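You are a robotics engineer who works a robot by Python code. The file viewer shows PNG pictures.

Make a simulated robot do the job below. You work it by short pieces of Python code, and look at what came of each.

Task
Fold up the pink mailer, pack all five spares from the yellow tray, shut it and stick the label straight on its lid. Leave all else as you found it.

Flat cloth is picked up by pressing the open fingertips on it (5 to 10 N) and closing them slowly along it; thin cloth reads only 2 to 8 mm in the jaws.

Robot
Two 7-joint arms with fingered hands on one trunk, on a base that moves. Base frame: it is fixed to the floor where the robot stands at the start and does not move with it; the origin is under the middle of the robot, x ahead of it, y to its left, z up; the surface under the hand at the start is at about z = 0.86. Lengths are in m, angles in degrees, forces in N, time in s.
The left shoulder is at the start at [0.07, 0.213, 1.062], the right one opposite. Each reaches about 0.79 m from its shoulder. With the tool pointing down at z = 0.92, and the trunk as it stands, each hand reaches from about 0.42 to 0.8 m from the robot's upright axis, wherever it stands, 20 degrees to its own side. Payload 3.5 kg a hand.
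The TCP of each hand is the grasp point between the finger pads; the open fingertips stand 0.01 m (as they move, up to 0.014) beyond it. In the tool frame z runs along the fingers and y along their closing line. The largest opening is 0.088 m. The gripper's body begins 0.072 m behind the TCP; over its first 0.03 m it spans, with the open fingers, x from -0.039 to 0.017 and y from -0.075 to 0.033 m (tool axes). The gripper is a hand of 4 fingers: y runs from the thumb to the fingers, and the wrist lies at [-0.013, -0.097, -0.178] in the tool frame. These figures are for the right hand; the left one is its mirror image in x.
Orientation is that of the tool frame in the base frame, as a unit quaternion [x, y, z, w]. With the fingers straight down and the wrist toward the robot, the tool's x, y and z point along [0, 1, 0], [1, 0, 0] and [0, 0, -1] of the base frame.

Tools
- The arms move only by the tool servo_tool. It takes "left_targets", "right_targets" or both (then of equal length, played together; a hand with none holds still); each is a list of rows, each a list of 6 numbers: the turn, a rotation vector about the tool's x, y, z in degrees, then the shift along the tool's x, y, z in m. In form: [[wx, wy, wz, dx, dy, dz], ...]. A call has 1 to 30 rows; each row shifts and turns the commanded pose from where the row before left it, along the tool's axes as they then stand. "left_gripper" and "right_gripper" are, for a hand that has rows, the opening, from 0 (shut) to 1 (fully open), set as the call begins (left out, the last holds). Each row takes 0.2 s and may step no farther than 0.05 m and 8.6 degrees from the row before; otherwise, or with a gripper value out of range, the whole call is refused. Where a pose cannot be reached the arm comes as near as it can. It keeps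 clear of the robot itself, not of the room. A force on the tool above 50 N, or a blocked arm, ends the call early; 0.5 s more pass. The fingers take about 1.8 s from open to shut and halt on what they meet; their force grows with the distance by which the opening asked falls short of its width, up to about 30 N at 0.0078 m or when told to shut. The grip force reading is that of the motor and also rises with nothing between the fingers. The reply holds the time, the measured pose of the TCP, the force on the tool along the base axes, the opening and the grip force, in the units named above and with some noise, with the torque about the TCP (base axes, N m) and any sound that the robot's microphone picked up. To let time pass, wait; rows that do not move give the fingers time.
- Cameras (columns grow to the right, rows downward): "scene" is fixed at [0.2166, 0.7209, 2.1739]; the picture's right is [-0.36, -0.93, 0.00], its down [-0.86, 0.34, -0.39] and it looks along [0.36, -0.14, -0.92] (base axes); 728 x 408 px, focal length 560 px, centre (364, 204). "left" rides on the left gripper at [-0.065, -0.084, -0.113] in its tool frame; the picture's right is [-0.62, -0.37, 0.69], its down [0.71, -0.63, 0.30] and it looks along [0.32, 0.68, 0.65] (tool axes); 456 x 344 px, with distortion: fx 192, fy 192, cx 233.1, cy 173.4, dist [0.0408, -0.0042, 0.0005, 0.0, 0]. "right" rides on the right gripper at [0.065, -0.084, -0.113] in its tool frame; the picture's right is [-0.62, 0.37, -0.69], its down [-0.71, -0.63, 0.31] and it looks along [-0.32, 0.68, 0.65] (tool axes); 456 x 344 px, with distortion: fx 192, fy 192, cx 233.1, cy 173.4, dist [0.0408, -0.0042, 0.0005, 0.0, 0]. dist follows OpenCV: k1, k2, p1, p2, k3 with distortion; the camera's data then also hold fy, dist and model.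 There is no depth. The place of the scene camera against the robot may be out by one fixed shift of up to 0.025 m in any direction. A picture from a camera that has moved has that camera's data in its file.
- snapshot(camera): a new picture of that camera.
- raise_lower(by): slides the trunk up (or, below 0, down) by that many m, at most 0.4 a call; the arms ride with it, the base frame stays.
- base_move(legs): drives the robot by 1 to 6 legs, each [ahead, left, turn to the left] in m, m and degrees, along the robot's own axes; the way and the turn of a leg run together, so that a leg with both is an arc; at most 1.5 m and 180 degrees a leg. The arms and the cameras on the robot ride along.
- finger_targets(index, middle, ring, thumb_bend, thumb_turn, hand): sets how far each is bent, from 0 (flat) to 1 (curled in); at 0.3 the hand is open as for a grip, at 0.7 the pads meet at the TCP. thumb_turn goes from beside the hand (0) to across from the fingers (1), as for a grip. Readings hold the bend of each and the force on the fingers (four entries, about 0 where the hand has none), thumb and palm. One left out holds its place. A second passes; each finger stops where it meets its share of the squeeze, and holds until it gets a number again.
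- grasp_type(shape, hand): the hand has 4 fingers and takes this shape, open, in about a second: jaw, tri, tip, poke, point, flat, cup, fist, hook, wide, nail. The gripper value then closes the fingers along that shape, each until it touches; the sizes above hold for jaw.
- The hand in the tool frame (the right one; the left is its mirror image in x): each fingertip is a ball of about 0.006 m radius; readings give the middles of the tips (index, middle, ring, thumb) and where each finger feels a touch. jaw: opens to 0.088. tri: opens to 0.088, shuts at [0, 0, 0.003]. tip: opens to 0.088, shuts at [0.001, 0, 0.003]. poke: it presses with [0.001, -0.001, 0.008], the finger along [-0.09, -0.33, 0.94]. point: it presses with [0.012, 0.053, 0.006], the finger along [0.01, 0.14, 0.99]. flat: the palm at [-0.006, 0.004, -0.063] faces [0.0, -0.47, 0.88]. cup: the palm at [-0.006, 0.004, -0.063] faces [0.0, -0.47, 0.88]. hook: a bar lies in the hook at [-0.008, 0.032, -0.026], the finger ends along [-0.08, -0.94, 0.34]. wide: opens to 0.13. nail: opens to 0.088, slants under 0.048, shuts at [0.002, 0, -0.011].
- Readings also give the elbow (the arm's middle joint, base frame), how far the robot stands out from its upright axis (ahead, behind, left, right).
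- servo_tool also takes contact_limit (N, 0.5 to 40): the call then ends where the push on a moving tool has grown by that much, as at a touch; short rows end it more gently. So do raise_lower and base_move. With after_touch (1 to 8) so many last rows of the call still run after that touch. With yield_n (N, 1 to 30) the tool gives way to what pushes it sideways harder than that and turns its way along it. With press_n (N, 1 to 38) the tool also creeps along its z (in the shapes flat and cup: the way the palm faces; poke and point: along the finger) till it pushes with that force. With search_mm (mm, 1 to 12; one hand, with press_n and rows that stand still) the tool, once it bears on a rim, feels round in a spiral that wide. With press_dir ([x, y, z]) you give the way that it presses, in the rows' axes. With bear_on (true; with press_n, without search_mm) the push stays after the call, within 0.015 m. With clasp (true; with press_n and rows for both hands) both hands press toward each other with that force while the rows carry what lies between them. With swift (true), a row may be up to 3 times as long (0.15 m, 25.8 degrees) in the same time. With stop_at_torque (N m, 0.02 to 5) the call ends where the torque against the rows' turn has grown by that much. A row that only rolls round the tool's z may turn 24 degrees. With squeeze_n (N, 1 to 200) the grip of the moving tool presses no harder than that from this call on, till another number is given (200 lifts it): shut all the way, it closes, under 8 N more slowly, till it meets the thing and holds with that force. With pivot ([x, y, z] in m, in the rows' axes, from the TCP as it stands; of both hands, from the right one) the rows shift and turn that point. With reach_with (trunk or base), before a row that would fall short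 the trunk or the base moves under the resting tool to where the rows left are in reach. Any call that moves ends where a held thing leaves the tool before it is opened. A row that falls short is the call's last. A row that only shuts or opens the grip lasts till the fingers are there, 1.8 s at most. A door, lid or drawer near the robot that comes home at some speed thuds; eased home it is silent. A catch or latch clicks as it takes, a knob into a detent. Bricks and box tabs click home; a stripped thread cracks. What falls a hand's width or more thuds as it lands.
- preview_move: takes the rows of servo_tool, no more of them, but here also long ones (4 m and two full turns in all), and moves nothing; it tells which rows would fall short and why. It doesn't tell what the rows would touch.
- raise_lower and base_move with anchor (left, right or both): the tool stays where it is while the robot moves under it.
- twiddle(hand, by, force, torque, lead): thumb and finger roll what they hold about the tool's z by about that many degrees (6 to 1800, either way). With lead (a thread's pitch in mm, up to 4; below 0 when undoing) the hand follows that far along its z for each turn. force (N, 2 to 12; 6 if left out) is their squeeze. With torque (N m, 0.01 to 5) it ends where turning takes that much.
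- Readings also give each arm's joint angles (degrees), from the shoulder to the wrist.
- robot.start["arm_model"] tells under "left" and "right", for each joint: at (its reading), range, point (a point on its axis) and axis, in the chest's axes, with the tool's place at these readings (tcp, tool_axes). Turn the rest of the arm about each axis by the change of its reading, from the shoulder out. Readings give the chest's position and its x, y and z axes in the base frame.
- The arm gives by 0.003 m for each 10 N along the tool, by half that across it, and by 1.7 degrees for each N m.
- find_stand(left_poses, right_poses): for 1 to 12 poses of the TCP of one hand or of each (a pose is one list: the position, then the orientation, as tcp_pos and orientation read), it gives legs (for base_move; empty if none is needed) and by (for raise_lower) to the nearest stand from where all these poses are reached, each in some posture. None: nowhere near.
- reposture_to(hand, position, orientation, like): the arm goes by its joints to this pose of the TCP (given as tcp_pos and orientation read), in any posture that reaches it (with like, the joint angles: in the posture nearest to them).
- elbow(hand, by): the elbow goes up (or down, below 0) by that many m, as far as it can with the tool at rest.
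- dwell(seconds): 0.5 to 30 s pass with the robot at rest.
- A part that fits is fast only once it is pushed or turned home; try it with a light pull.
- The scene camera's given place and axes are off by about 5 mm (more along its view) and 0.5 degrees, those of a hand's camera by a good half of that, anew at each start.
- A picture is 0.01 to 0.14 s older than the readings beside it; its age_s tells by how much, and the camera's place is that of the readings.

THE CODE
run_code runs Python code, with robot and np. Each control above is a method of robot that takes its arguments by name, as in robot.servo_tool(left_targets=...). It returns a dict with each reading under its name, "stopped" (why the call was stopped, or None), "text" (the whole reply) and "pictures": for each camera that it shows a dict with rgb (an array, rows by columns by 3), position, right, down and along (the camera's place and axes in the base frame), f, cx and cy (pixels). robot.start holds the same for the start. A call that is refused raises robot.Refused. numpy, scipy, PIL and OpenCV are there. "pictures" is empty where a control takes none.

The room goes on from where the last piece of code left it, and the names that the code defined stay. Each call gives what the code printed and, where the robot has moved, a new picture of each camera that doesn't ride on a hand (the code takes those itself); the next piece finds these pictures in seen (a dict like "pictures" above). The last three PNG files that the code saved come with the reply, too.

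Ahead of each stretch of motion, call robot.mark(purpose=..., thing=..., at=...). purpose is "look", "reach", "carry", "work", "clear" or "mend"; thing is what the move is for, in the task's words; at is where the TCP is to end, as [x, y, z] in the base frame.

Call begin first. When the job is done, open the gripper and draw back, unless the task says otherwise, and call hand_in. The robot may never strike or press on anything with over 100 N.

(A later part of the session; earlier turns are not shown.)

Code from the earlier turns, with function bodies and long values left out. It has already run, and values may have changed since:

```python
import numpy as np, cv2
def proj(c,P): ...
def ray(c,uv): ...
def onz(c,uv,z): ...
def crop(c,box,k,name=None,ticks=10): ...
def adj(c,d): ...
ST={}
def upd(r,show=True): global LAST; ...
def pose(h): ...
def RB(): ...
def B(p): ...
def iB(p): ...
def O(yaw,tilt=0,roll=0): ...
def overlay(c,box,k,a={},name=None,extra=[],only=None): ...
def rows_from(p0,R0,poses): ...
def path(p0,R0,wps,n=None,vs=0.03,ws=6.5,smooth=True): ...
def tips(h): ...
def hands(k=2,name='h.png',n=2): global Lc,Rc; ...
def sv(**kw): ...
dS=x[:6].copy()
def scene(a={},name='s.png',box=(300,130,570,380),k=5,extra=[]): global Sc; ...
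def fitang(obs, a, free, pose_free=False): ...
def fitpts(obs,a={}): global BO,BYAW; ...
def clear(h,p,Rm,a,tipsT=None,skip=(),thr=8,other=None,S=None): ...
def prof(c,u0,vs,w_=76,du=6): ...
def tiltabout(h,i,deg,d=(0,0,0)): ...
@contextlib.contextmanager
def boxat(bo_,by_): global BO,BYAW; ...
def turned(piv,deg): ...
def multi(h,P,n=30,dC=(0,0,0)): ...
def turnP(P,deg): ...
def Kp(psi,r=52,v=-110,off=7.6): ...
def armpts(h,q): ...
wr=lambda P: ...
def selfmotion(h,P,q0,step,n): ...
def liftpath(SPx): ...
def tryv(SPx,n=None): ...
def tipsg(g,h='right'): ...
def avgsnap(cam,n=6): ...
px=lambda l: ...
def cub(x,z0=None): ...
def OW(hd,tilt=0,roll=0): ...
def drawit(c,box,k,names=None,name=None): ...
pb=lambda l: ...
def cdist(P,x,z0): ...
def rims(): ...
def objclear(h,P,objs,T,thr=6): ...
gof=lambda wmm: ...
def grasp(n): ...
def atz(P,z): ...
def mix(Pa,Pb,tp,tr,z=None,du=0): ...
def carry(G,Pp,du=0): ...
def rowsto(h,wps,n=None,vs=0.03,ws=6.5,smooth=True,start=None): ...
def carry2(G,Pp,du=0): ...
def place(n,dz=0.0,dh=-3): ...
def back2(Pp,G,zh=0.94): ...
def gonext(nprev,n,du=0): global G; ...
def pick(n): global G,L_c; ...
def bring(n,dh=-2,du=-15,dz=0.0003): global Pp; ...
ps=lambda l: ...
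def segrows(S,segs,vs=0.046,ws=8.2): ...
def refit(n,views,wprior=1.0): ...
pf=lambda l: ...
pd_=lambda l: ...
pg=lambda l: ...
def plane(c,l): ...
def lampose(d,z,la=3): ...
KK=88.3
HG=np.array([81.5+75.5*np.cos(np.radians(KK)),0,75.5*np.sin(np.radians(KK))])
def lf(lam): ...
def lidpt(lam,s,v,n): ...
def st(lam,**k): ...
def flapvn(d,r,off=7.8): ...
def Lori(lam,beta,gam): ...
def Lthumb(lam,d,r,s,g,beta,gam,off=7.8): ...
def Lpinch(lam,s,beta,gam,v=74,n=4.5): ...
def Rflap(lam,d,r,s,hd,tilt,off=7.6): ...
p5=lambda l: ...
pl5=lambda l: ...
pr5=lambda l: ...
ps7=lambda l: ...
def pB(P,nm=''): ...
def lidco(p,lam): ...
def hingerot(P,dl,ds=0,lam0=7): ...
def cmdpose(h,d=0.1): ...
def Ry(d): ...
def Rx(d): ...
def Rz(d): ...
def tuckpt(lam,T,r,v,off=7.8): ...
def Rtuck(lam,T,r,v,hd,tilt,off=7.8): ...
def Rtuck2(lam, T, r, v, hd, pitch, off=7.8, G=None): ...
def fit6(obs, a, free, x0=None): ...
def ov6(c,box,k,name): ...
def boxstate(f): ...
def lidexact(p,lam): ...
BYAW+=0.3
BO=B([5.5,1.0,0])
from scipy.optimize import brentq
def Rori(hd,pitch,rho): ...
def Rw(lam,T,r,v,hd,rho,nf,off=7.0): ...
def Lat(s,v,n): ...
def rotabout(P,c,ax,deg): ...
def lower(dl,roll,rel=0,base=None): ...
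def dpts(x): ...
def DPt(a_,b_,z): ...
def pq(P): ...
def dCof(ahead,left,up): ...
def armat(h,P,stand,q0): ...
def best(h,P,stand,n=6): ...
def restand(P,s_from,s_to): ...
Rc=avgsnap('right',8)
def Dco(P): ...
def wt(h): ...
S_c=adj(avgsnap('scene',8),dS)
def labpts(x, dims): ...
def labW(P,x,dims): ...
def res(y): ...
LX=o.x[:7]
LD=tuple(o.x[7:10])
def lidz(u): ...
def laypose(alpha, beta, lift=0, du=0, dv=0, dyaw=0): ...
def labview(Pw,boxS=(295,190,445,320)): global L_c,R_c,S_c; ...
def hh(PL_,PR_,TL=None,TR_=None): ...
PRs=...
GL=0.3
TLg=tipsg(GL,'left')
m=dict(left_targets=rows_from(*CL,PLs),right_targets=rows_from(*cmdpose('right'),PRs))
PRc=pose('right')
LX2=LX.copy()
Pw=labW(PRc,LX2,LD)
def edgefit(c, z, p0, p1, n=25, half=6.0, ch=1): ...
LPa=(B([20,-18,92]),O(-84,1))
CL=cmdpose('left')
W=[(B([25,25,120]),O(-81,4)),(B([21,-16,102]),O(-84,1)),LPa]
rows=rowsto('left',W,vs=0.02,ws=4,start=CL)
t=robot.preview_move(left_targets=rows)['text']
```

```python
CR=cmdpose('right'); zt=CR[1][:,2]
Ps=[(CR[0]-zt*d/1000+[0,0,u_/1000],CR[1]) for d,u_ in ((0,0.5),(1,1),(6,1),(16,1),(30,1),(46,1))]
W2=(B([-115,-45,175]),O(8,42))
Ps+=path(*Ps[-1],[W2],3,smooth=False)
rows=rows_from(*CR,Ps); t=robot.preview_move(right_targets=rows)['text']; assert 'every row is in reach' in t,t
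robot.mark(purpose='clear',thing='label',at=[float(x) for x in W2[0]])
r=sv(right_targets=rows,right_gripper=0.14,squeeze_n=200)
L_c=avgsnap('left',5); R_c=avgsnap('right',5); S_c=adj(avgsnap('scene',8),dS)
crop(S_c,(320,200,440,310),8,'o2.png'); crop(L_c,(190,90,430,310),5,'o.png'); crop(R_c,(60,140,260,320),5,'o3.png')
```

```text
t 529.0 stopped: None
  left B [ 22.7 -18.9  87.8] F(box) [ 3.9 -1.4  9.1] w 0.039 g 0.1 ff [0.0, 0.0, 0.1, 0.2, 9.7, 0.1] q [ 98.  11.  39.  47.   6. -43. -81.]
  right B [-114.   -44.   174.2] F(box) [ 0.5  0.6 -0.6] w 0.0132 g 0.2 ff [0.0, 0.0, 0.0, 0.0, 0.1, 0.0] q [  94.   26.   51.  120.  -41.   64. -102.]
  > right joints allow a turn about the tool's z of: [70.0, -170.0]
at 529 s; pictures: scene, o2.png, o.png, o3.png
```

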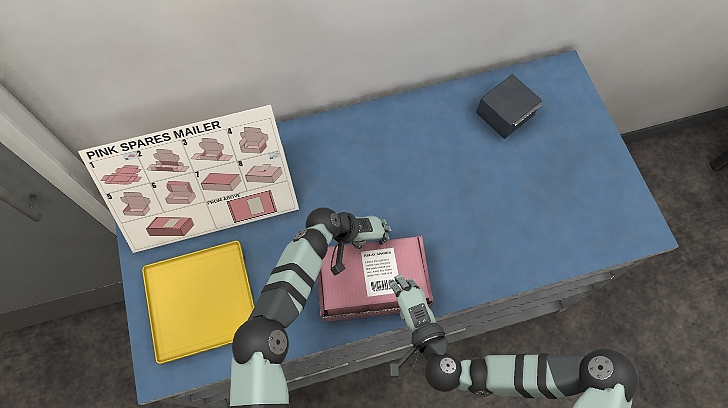

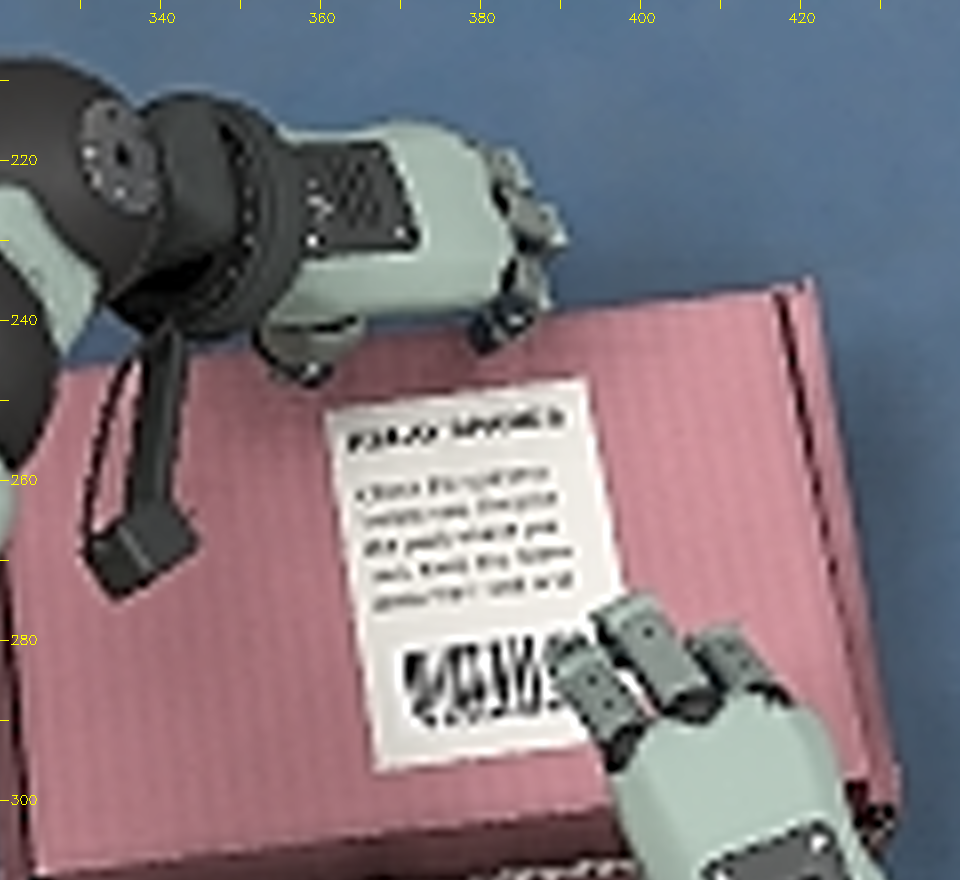

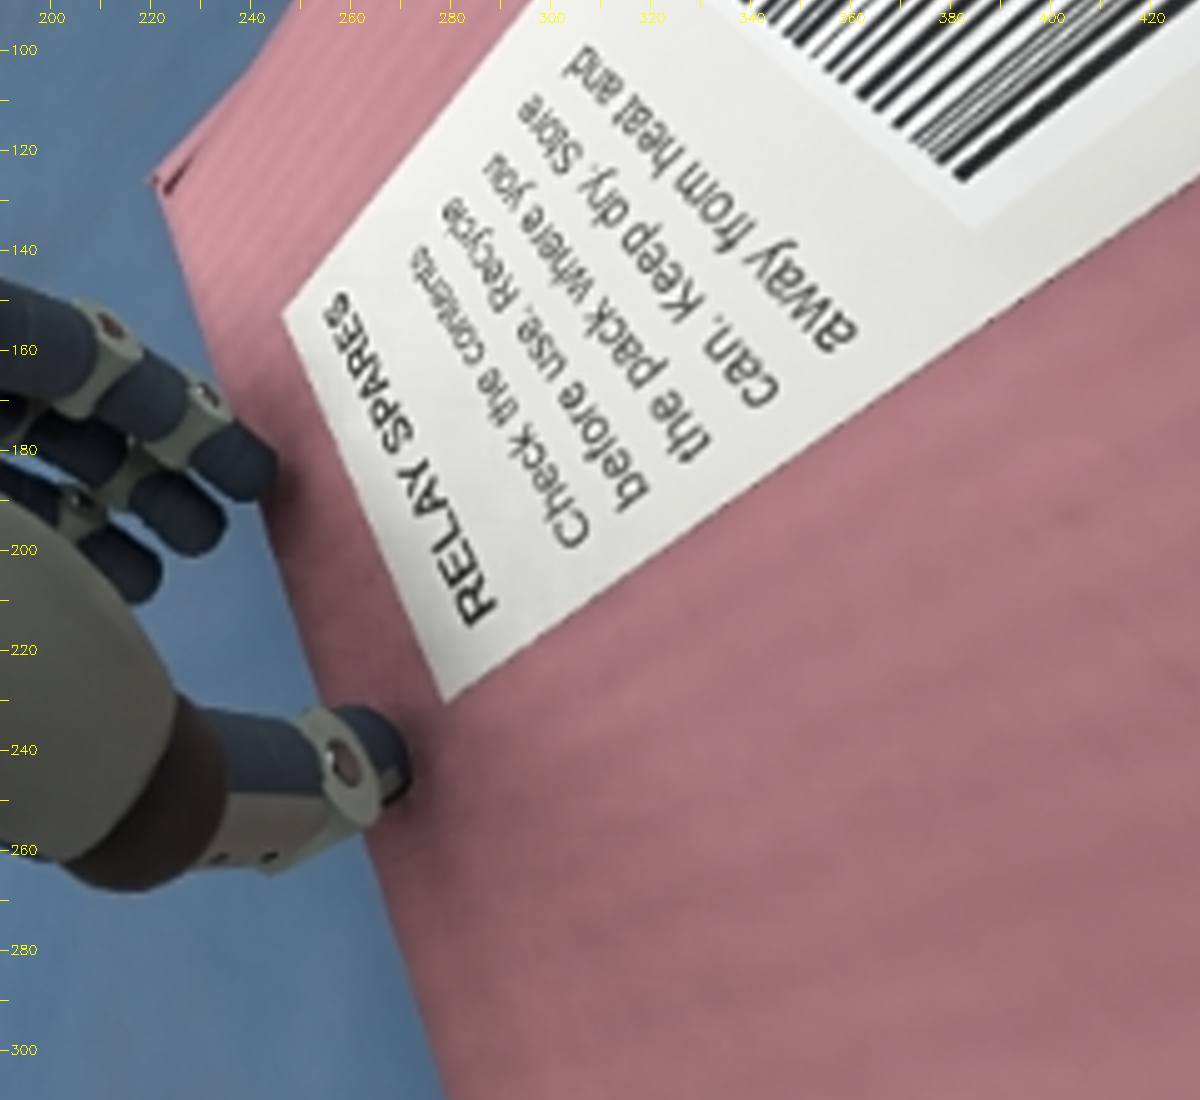

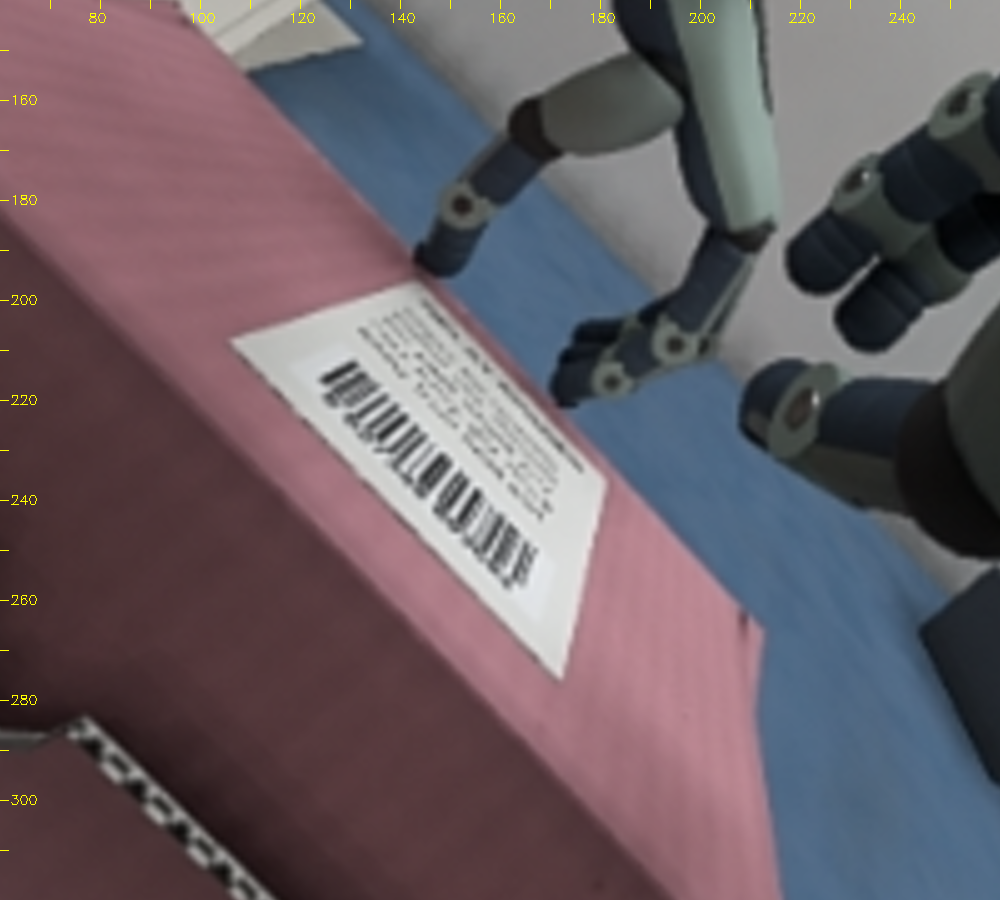

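```python
crop(S_c,(300,220,450,335),7,'o2.png'); hands(2)
print(LAST['text'])
```

```text
time: 529.0
left_tcp_pos: [0.5842, 0.5445, 0.9508]
left_orientation: [1.0, -0.031, 0.004, 0.006]
left_ft_force: [3.6, -2.0, 9.1]
left_still pressing with: 10
left_wrist_torque: [0.25, -0.01, -0.1]
left_width: 0.039
left_grip_force: 0.1
left_shape: wide
left_bend: [0.53, 0.53, 0.53, 0.52, 1.0]
left_finger forces: [0.0, 0.0, 0.1, 0.2, 9.7, 0.1]
left_fingertips: [[-0.0055, 0.0257, 0.0031], [0.0092, 0.0249, 0.0031], [0.0232, 0.0253, -0.0001], [0.0025, -0.0262, 0.0022]]
left_touch: [-, -, -, [0.0001, -0.0286, 0.0099]]
left_joint angles: [98.1, 10.7, 39.3, 46.7, 5.5, -42.6, -80.9]
left_elbow: [0.3934, 0.8193, 1.2489]
right_tcp_pos: [0.4452, 0.5421, 1.0372]
right_orientation: [0.667, 0.652, 0.253, 0.256]
right_ft_force: [0.6, 0.5, -0.6]
right_wrist_torque: [-0.01, -0.01, -0.02]
right_width: 0.0132
right_grip_force: 0.2
right_shape: tri
right_bend: [0.65, 0.64, 0.95, 0.64, 1.0]
right_finger forces: [0.0, 0.0, 0.0, 0.0, 0.1, 0.0]
right_fingertips: [[0.0066, 0.0122, 0.003], [-0.0072, 0.0121, 0.0042], [-0.021, -0.0057, -0.0463], [0.0002, -0.0121, 0.0018]]
right_joint angles: [93.5, 26.2, 51.0, 119.7, -41.0, 64.5, -101.7]
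right_elbow: [0.1357, 0.3094, 1.2262]
right joints allow a turn about the tool's z of: [70.0, -170.0]
trunk travel left (down, up): [-0.793, 0.047]
robot x, y, heading: [-0.0377, 0.7454, -25.2]
stands out: [0.701, 0.265, 0.324, 0.395]
chest position: [-0.0368, 0.7441, 1.2305]
chest axes: [[0.9069, -0.4213, -0.0033], [0.4213, 0.9069, 0.0001], [0.003, -0.0014, 1.0]]
at 529 s; pictures: o2.png, h.png
```

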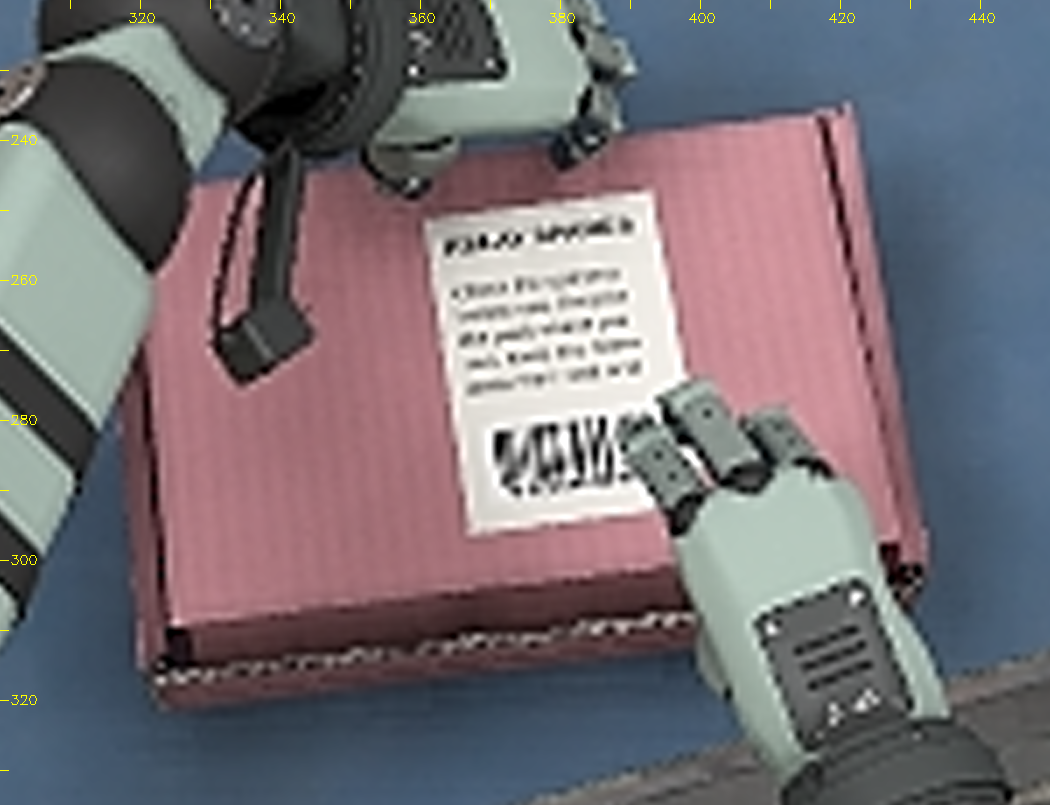

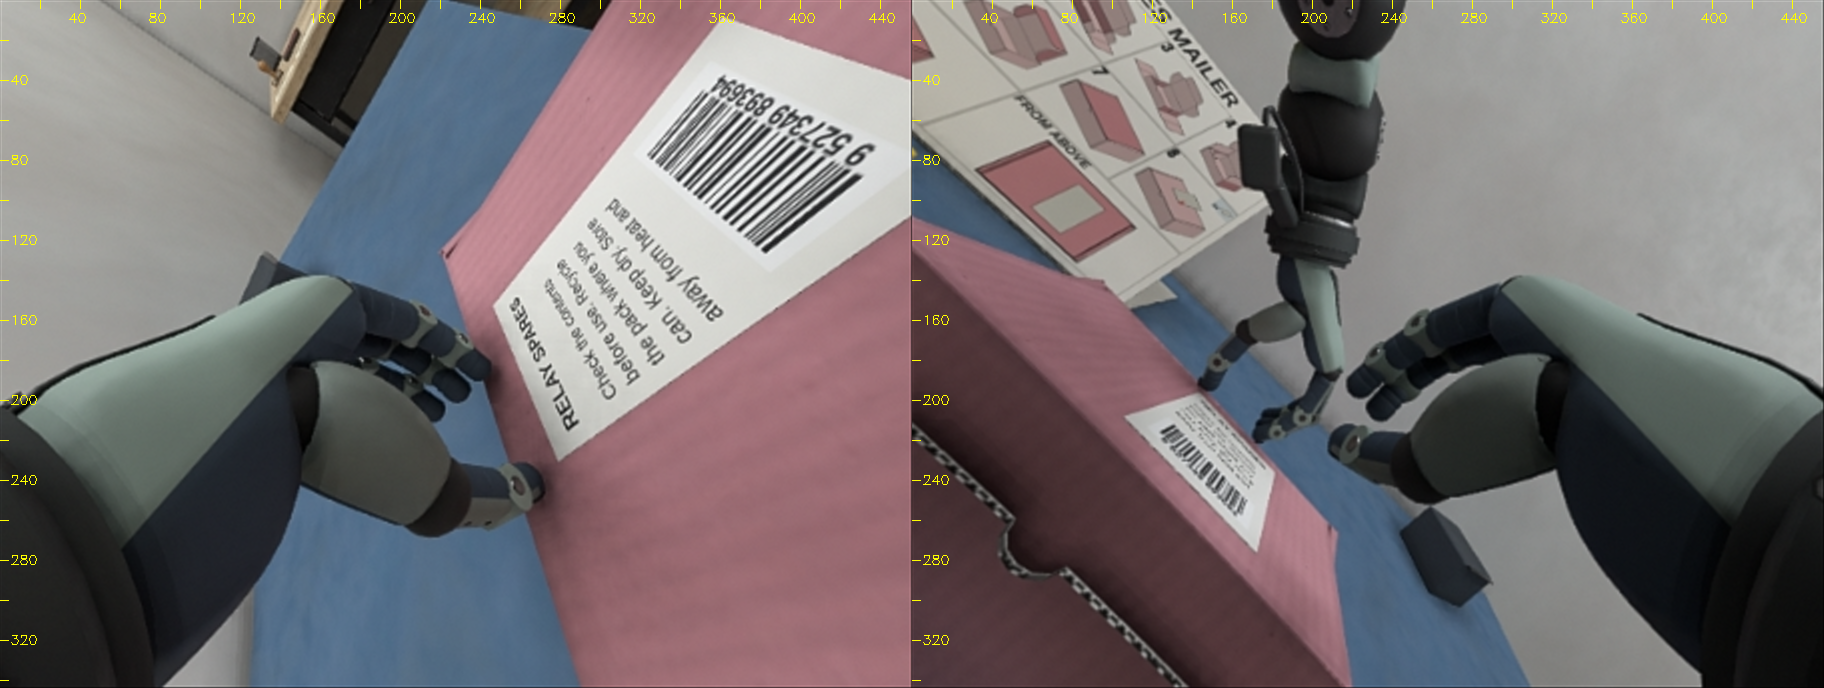

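```python
BO_prev,BY_prev=BO.copy(),BYAW
fitpts([(S_c,(81.2,-127.5,77),(421.5,234.8)),(S_c,(-81.2,-127.5,77),(432.8,302)),(S_c,(-81.2,127.5,77),(319.5,315)),(S_c,(-81.5,125,0),(323,322)),(S_c,(82,-116.4,76.5),(416.5,236.3))])
print('moved',np.round((BO-BO_prev)*1000,1),BYAW-BY_prev)
a=fitang([(S_c,'lid',2,(324.5,309.5)),(S_c,'lid',1,(427,297.3))],st(78,dL=100,dR=89,T=90),['lid']); lam5=a['lid']-90+KK; print('lam',lam5)
overlay(S_c,(300,220,450,335),7,a,name='s.png',only=('lid','F','SL','SR','base')); overlay(Rc,(0,100,300,344),4,a,name='o.png',only=('lid','F','SL','SR','T'))
print('L',np.round(tips('left'),1),'R',np.round(tips('right'),1))
print('bench edge',np.round(iB(onz(S_c,[(380,334),(450,313)],0.8605))))
def onlid(c,uv,lam):
    es,en=lf(lam); o=iB(c['position']); d=ray(c,uv)@RB(); t=((HG-1.6*en-o)@en)/(d@en); P=o+d*t[:,None]; return np.c_[(P-HG)@es,P[:,1]]
print('label on lid (s,v)',np.round(onlid(S_c,[(360.5,251.2),(393,247.2),(366.8,296.6)],lam5),1))
```

```text
BO [0.5135 0.5677 0.863 ] -15.224667950889755 res [-0.1  0.3 -0.5  0.6  0.3  0.3  0.1 -0.2  0.2 -1. ]
moved [-51.3   0.8   0. ] -5.805001209275375
{'K': 88.3, 'lid': 89.4, 'eKR': 90, 'eKL': 90, 'dL': 100, 'dR': 89, 'F': 87.5, 'eFL': 90, 'SL': 90, 'pL': 90, 'IL': 90, 'T': 90, 'eFR': 90, 'SR': 90, 'pR': 90, 'IR': 90} shift [] res [-0.4 -0.3 -0.1  0.3]
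lam 87.7
L [[ 74.1 -30.2  85. ]
 [ 88.4 -26.4  85.1]
 [102.1 -23.9  88.4]
 [ 71.4  22.3  85.3]] R [[-50.1 -33.6 180.2]
 [-46.  -46.8 179.2]
 [-88.4 -71.7 204.6]
 [-66.8 -44.3 164.7]]
bench edge [[-125.   -5.   -2.]
 [ -94. -177.   -2.]]
label on lid (s,v) [[ 26.5  20.3]
 [ 25.4 -56.6]
 [136.2  18.2]]
at 529 s; pictures: s.png, o.png
```

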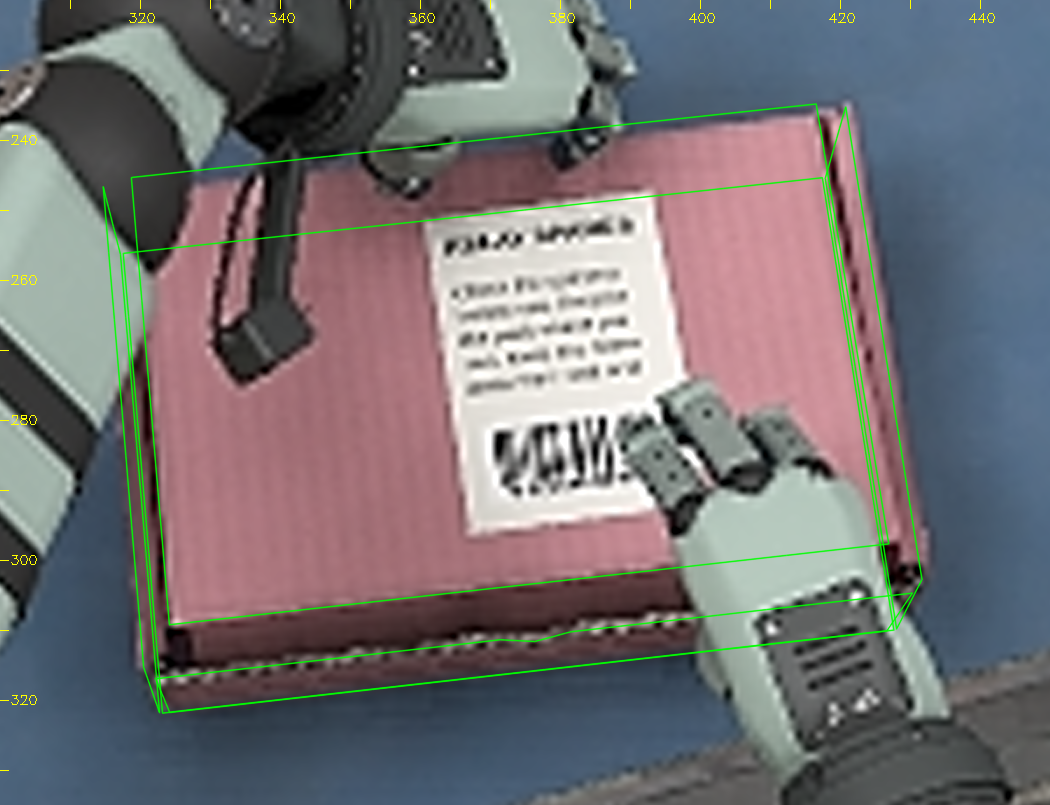

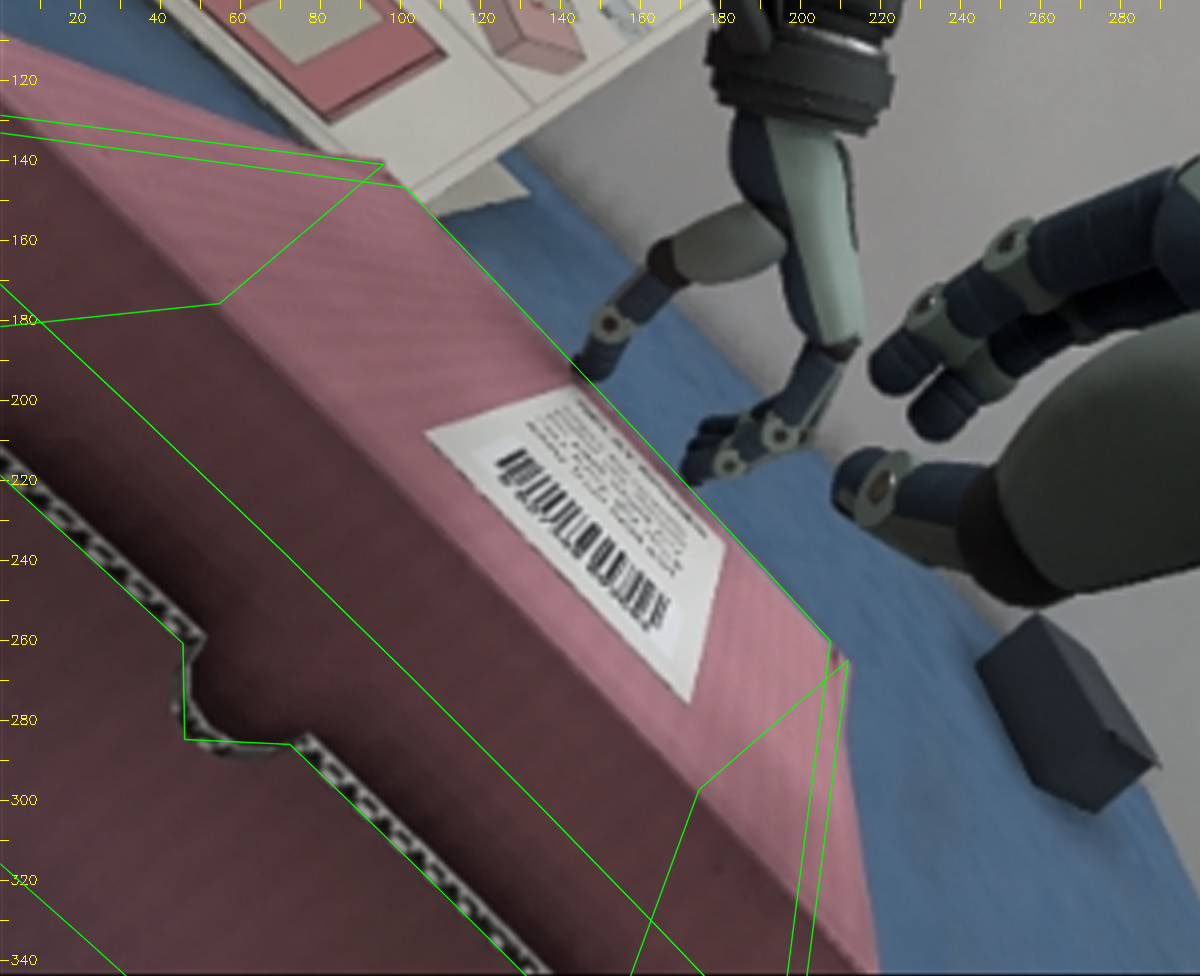

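```python
o=iB(Rc['position']); D=ray(Rc,[(0,124),(100,222),(210,335)])@RB()
for d in D:
    f=lambda l:np.cross(np.r_[d[0],d[2]],np.array([82-157*np.sin(np.radians(l))-o[0],76+157*np.cos(np.radians(l))-o[2]]))
    print(round(brentq(f,60,95),1),end=' ')
PLn=pose('left'); Rb=RB().T@PLn[1]; hdL=np.degrees(np.arctan2(Rb[1,1],Rb[0,1])); print('L heading',hdL,'tilt',np.degrees(np.arcsin(Rb[2,1])))
RL=O(-82,-1.5); CL=cmdpose('left'); CR=cmdpose('right'); print(np.round(iB(CL[0])),np.round(iB(CR[0])))
REST_R=(B([-70,-290,215]),O(25,25))
WRr=[(B([-75,-110,200]),O(18,36)),REST_R]
WLl=[(B([72,-8,122]),O(-79,0)),(B([10,-16,130]),RL),(B([-34,-18,126]),RL),(B([-36,-18,116]),RL)]
nL=11
PLs=[mix(CL,PLn,0.7,0.5)]+path(*PLn,WLl,nL-1); PRs=path(*CR,WRr,8); PRs+=[PRs[-1]]*(nL-8)
aa=st(80,dL=100,dR=89,T=90)
for pl,pr in zip(PLs,PRs): print(np.round(iB(pl[0])),np.round(iB(pr[0])),hh(pl,pr),clear('left',*pl,aa,thr=10))
m=dict(left_targets=rows_from(*CL,PLs),right_targets=rows_from(*CR,PRs)); print(robot.preview_move(**m)['text'])
```

```text
79.0 79.1 78.8 L heading -78.32934634166027 tilt 0.6726740507391669
[72. -3. 82.] [-61. -44. 175.]
[74. -4. 86.] [-64. -60. 181.] (105, 'f0', 'cam') {'K:f0': 6, 'K:f1': 2, 'K:th': 8, 'lid:f0': -1, 'lid:f1': 2, 'lid:th': -2}
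[74. -5. 96.] [-71. -93. 194.] (133, 'f1', 'palm') {'lid:f0': 9, 'lid:th': 8}
[ 73.  -7. 113.] [ -74. -128.  202.] (149, 'f0', 'palm') {}
[ 64.  -9. 123.] [ -73. -164.  205.] (162, 'f0', 'palm') {}
[ 48. -11. 125.] [ -72. -200.  208.] (176, 'f0', 'palm') {}
[ 31. -13. 127.] [ -71. -236.  211.] (194, 'f0', 'f0') {}
[ 15. -15. 129.] [ -70. -272.  214.] (216, 'f0', 'f0') {}
[ -2. -17. 129.] [ -70. -290.  215.] (225, 'f0', 'f1') {}
[-19. -17. 127.] [ -70. -290.  215.] (220, 'f0', 'f1') {}
[-34. -18. 124.] [ -70. -290.  215.] (217, 'f0', 'f1') {}
[-36. -18. 116.] [ -70. -290.  215.] (219, 'f0', 'f1') {'lid:f0': 8}
every row is in reach
left fingertips at the last pose, as now bent (base frame): [[0.466, 0.535, 0.975], [0.48, 0.534, 0.975], [0.494, 0.532, 0.978], [0.479, 0.585, 0.977]]
right fingertips at the last pose, as now bent (base frame): [[0.381, 0.315, 1.08], [0.384, 0.301, 1.08], [0.349, 0.281, 1.118], [0.361, 0.304, 1.071]]
at 529 s; pictures: scene
```

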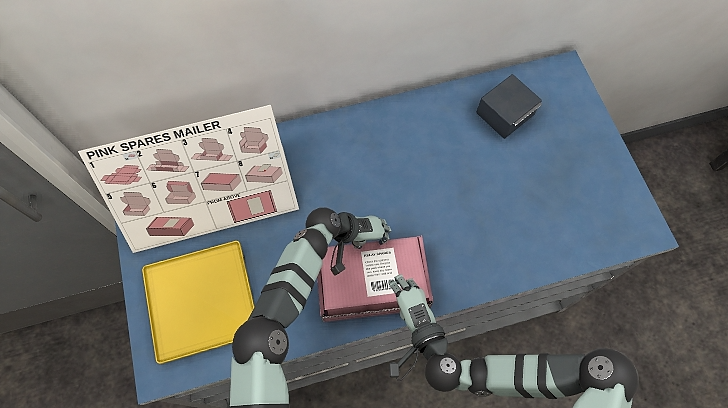

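```python
WLl=[(B([72,-8,122]),O(-79,0)),(B([10,-16,130]),RL),(B([-30,-18,124]),RL),(B([-36,-18,112]),RL)]
PLs=[mix(CL,PLn,0.7,0.5)]+path(*PLn,WLl,9,smooth=False)+[(B([-37.5,-18,w_]),RL) for w_ in (103,95,89,86)]
PRs=path(*CR,WRr,8); PRs+=[PRs[-1]]*(len(PLs)-8)
m=dict(left_targets=rows_from(*CL,PLs),right_targets=rows_from(*CR,PRs)); t=robot.preview_move(**m)['text']; assert 'every row is in reach' in t,t
robot.mark(purpose='mend',thing='lid of the pink mailer (shut it again)',at=[float(x) for x in PLs[-1][0]])
r=sv(**m,right_gripper=1.0)
print(np.round(tips('left'),1))
S_c=adj(avgsnap('scene',6),dS); crop(S_c,(300,220,450,335),7,'o2.png'); hands(2)
```

```text
t 532.9 stopped: None
  left B [-38.4 -19.1  87. ] F(box) [-1.3  0.2  1.2] w 0.0396 g 0.1 ff [1.4, 0.0, 0.0, 0.0, 0.0, 0.0] q [111.  18.  38.  86.   8. -21. -80.]
  right B [ -69.1 -290.1  214.2] F(box) [ 0.2 -0.5  0.3] w 0.0832 g 0.2 ff [0.0, 0.1, 0.1, 0.1, 0.0, 0.1] q [116.  70.  58. 112.  18.   2. -83.]
  > left joints allow a turn about the tool's z of: [80.0, -130.0]
  > right joints allow a turn about the tool's z of: [280.0, -180.0]
[[-39.5 -45.1  83.9]
 [-25.8 -42.4  83.3]
 [-11.9 -40.9  86.5]
 [-41.6   6.9  85.3]]
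at 533 s; pictures: scene, o2.png, h.png
```

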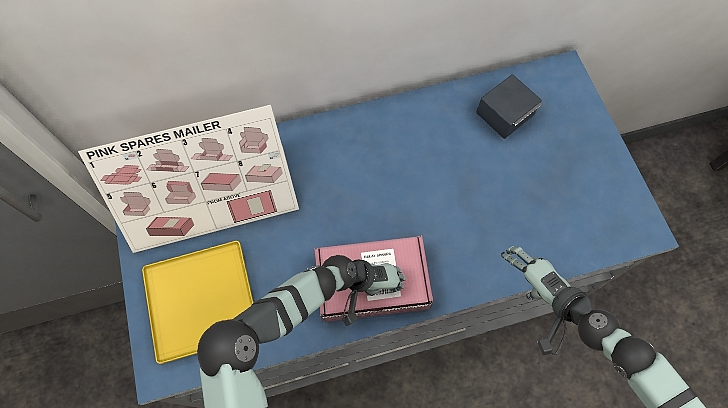

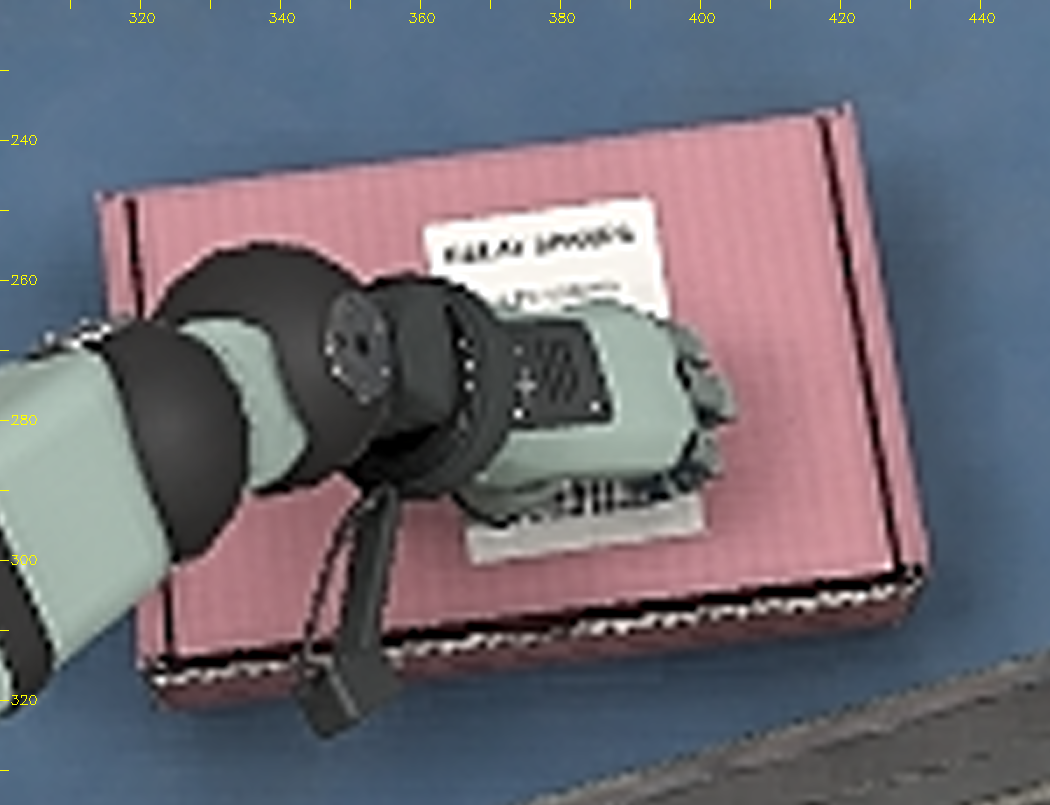

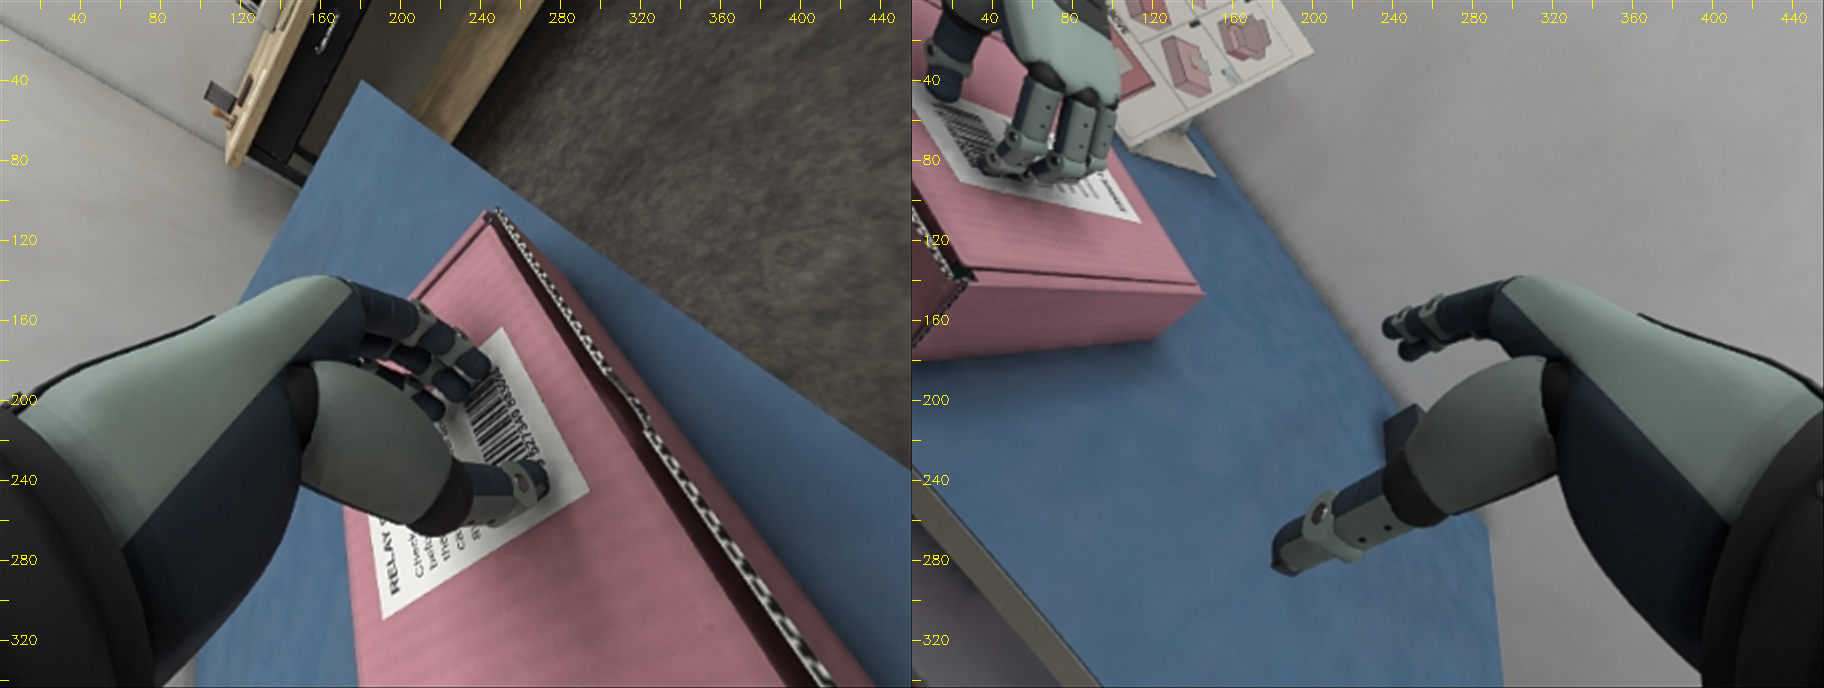

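```python
print(np.round(tips('left'),1))
scene()
hands()
```

```text
[[-39.5 -45.1  83.9]
 [-25.8 -42.4  83.3]
 [-11.9 -40.9  86.5]
 [-41.6   6.9  85.3]]
at 533 s; pictures: s.png, h.png
```

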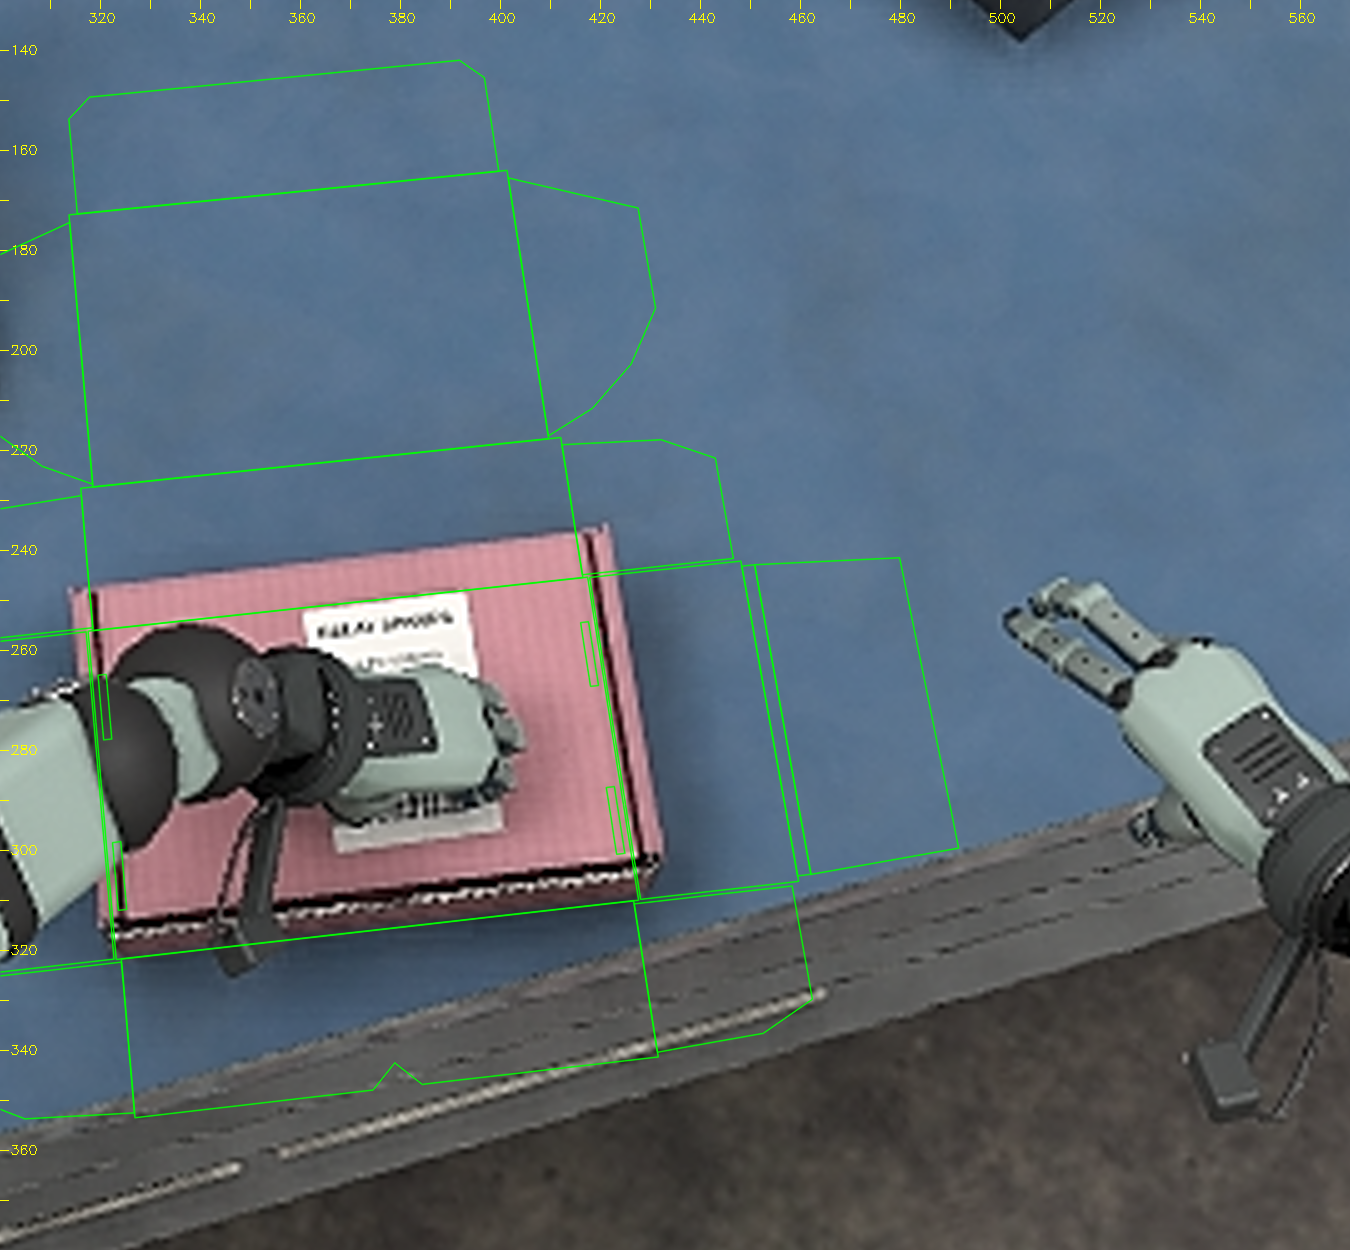

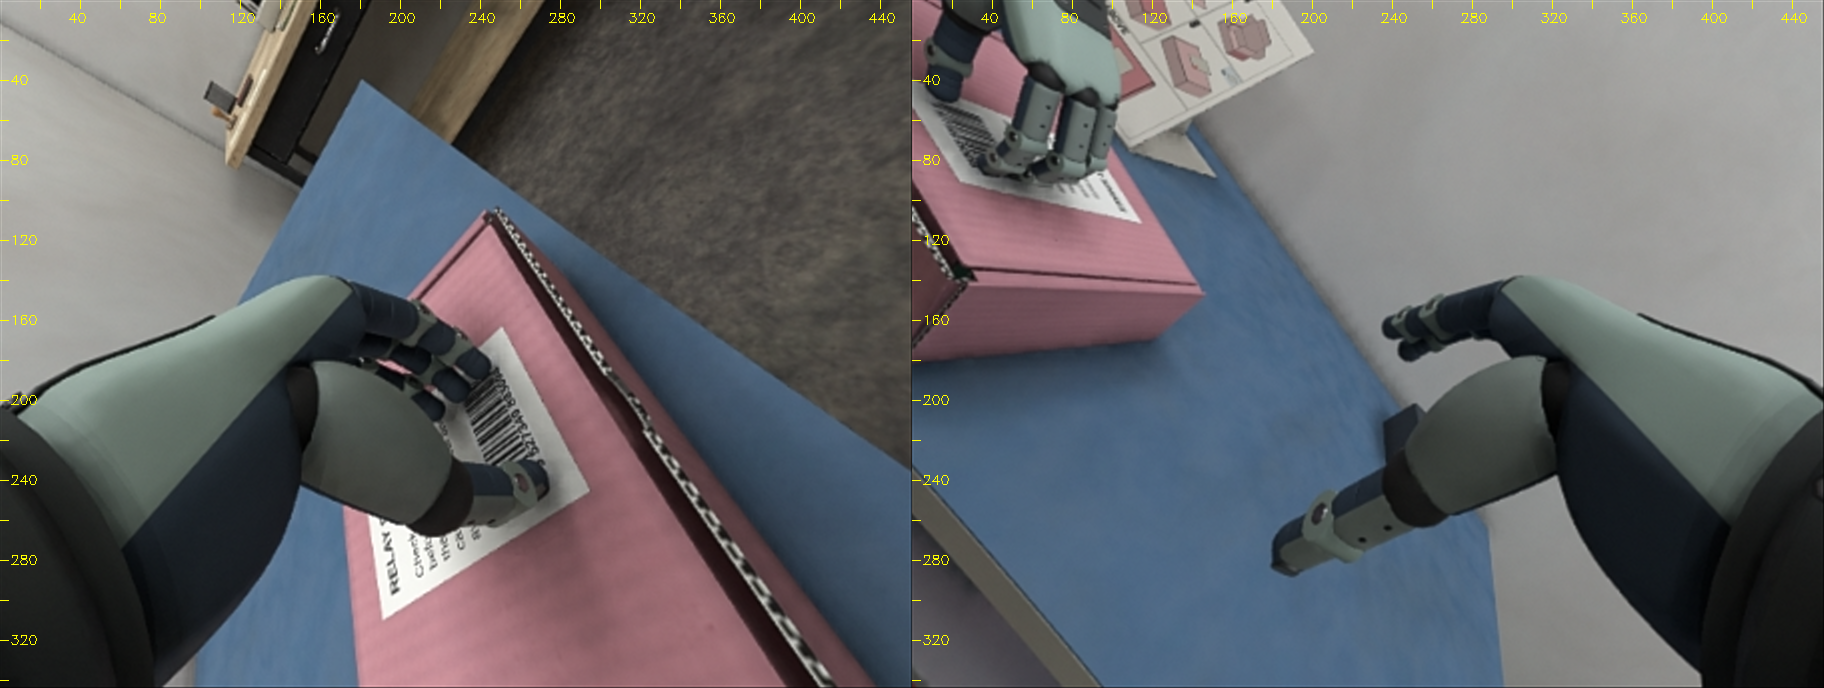

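```python
robot.mark(purpose='work',thing='lid of the pink mailer and its label',at=[float(x) for x in B([-38,-19,85])])
r=sv(left_targets=[[0]*6]*5,press_n=7)
print(np.round(tips('left'),1)); print(ST.get('left_mean force'))
hands()
```

```text
t 534.4 stopped: None
  left B [-37.6 -20.3  81.8] F(box) [-2.  -0.6  5. ] w 0.0385 g 0.0 ff [0.4, 4.7, 0.1, 0.0, 0.1, 0.1] q [110.  18.  38.  85.   7. -21. -80.]
  right B [ -69.3 -290.2  214.3] F(box) [ 1.  -0.  -0.5] w 0.0832 g 0.1 ff [0.1, 0.0, 0.0, 0.0, 0.0, 0.0] q [116.  70.  58. 112.  18.   2. -83.]
  > left joints allow a turn about the tool's z of: [80.0, -130.0]
[[-39.4 -45.   78.4]
 [-25.7 -42.7  78.3]
 [-11.1 -42.1  81.3]
 [-40.9   5.6  80.1]]
[-0.82, -0.14, 2.77]
at 534 s; pictures: scene, h.png
```

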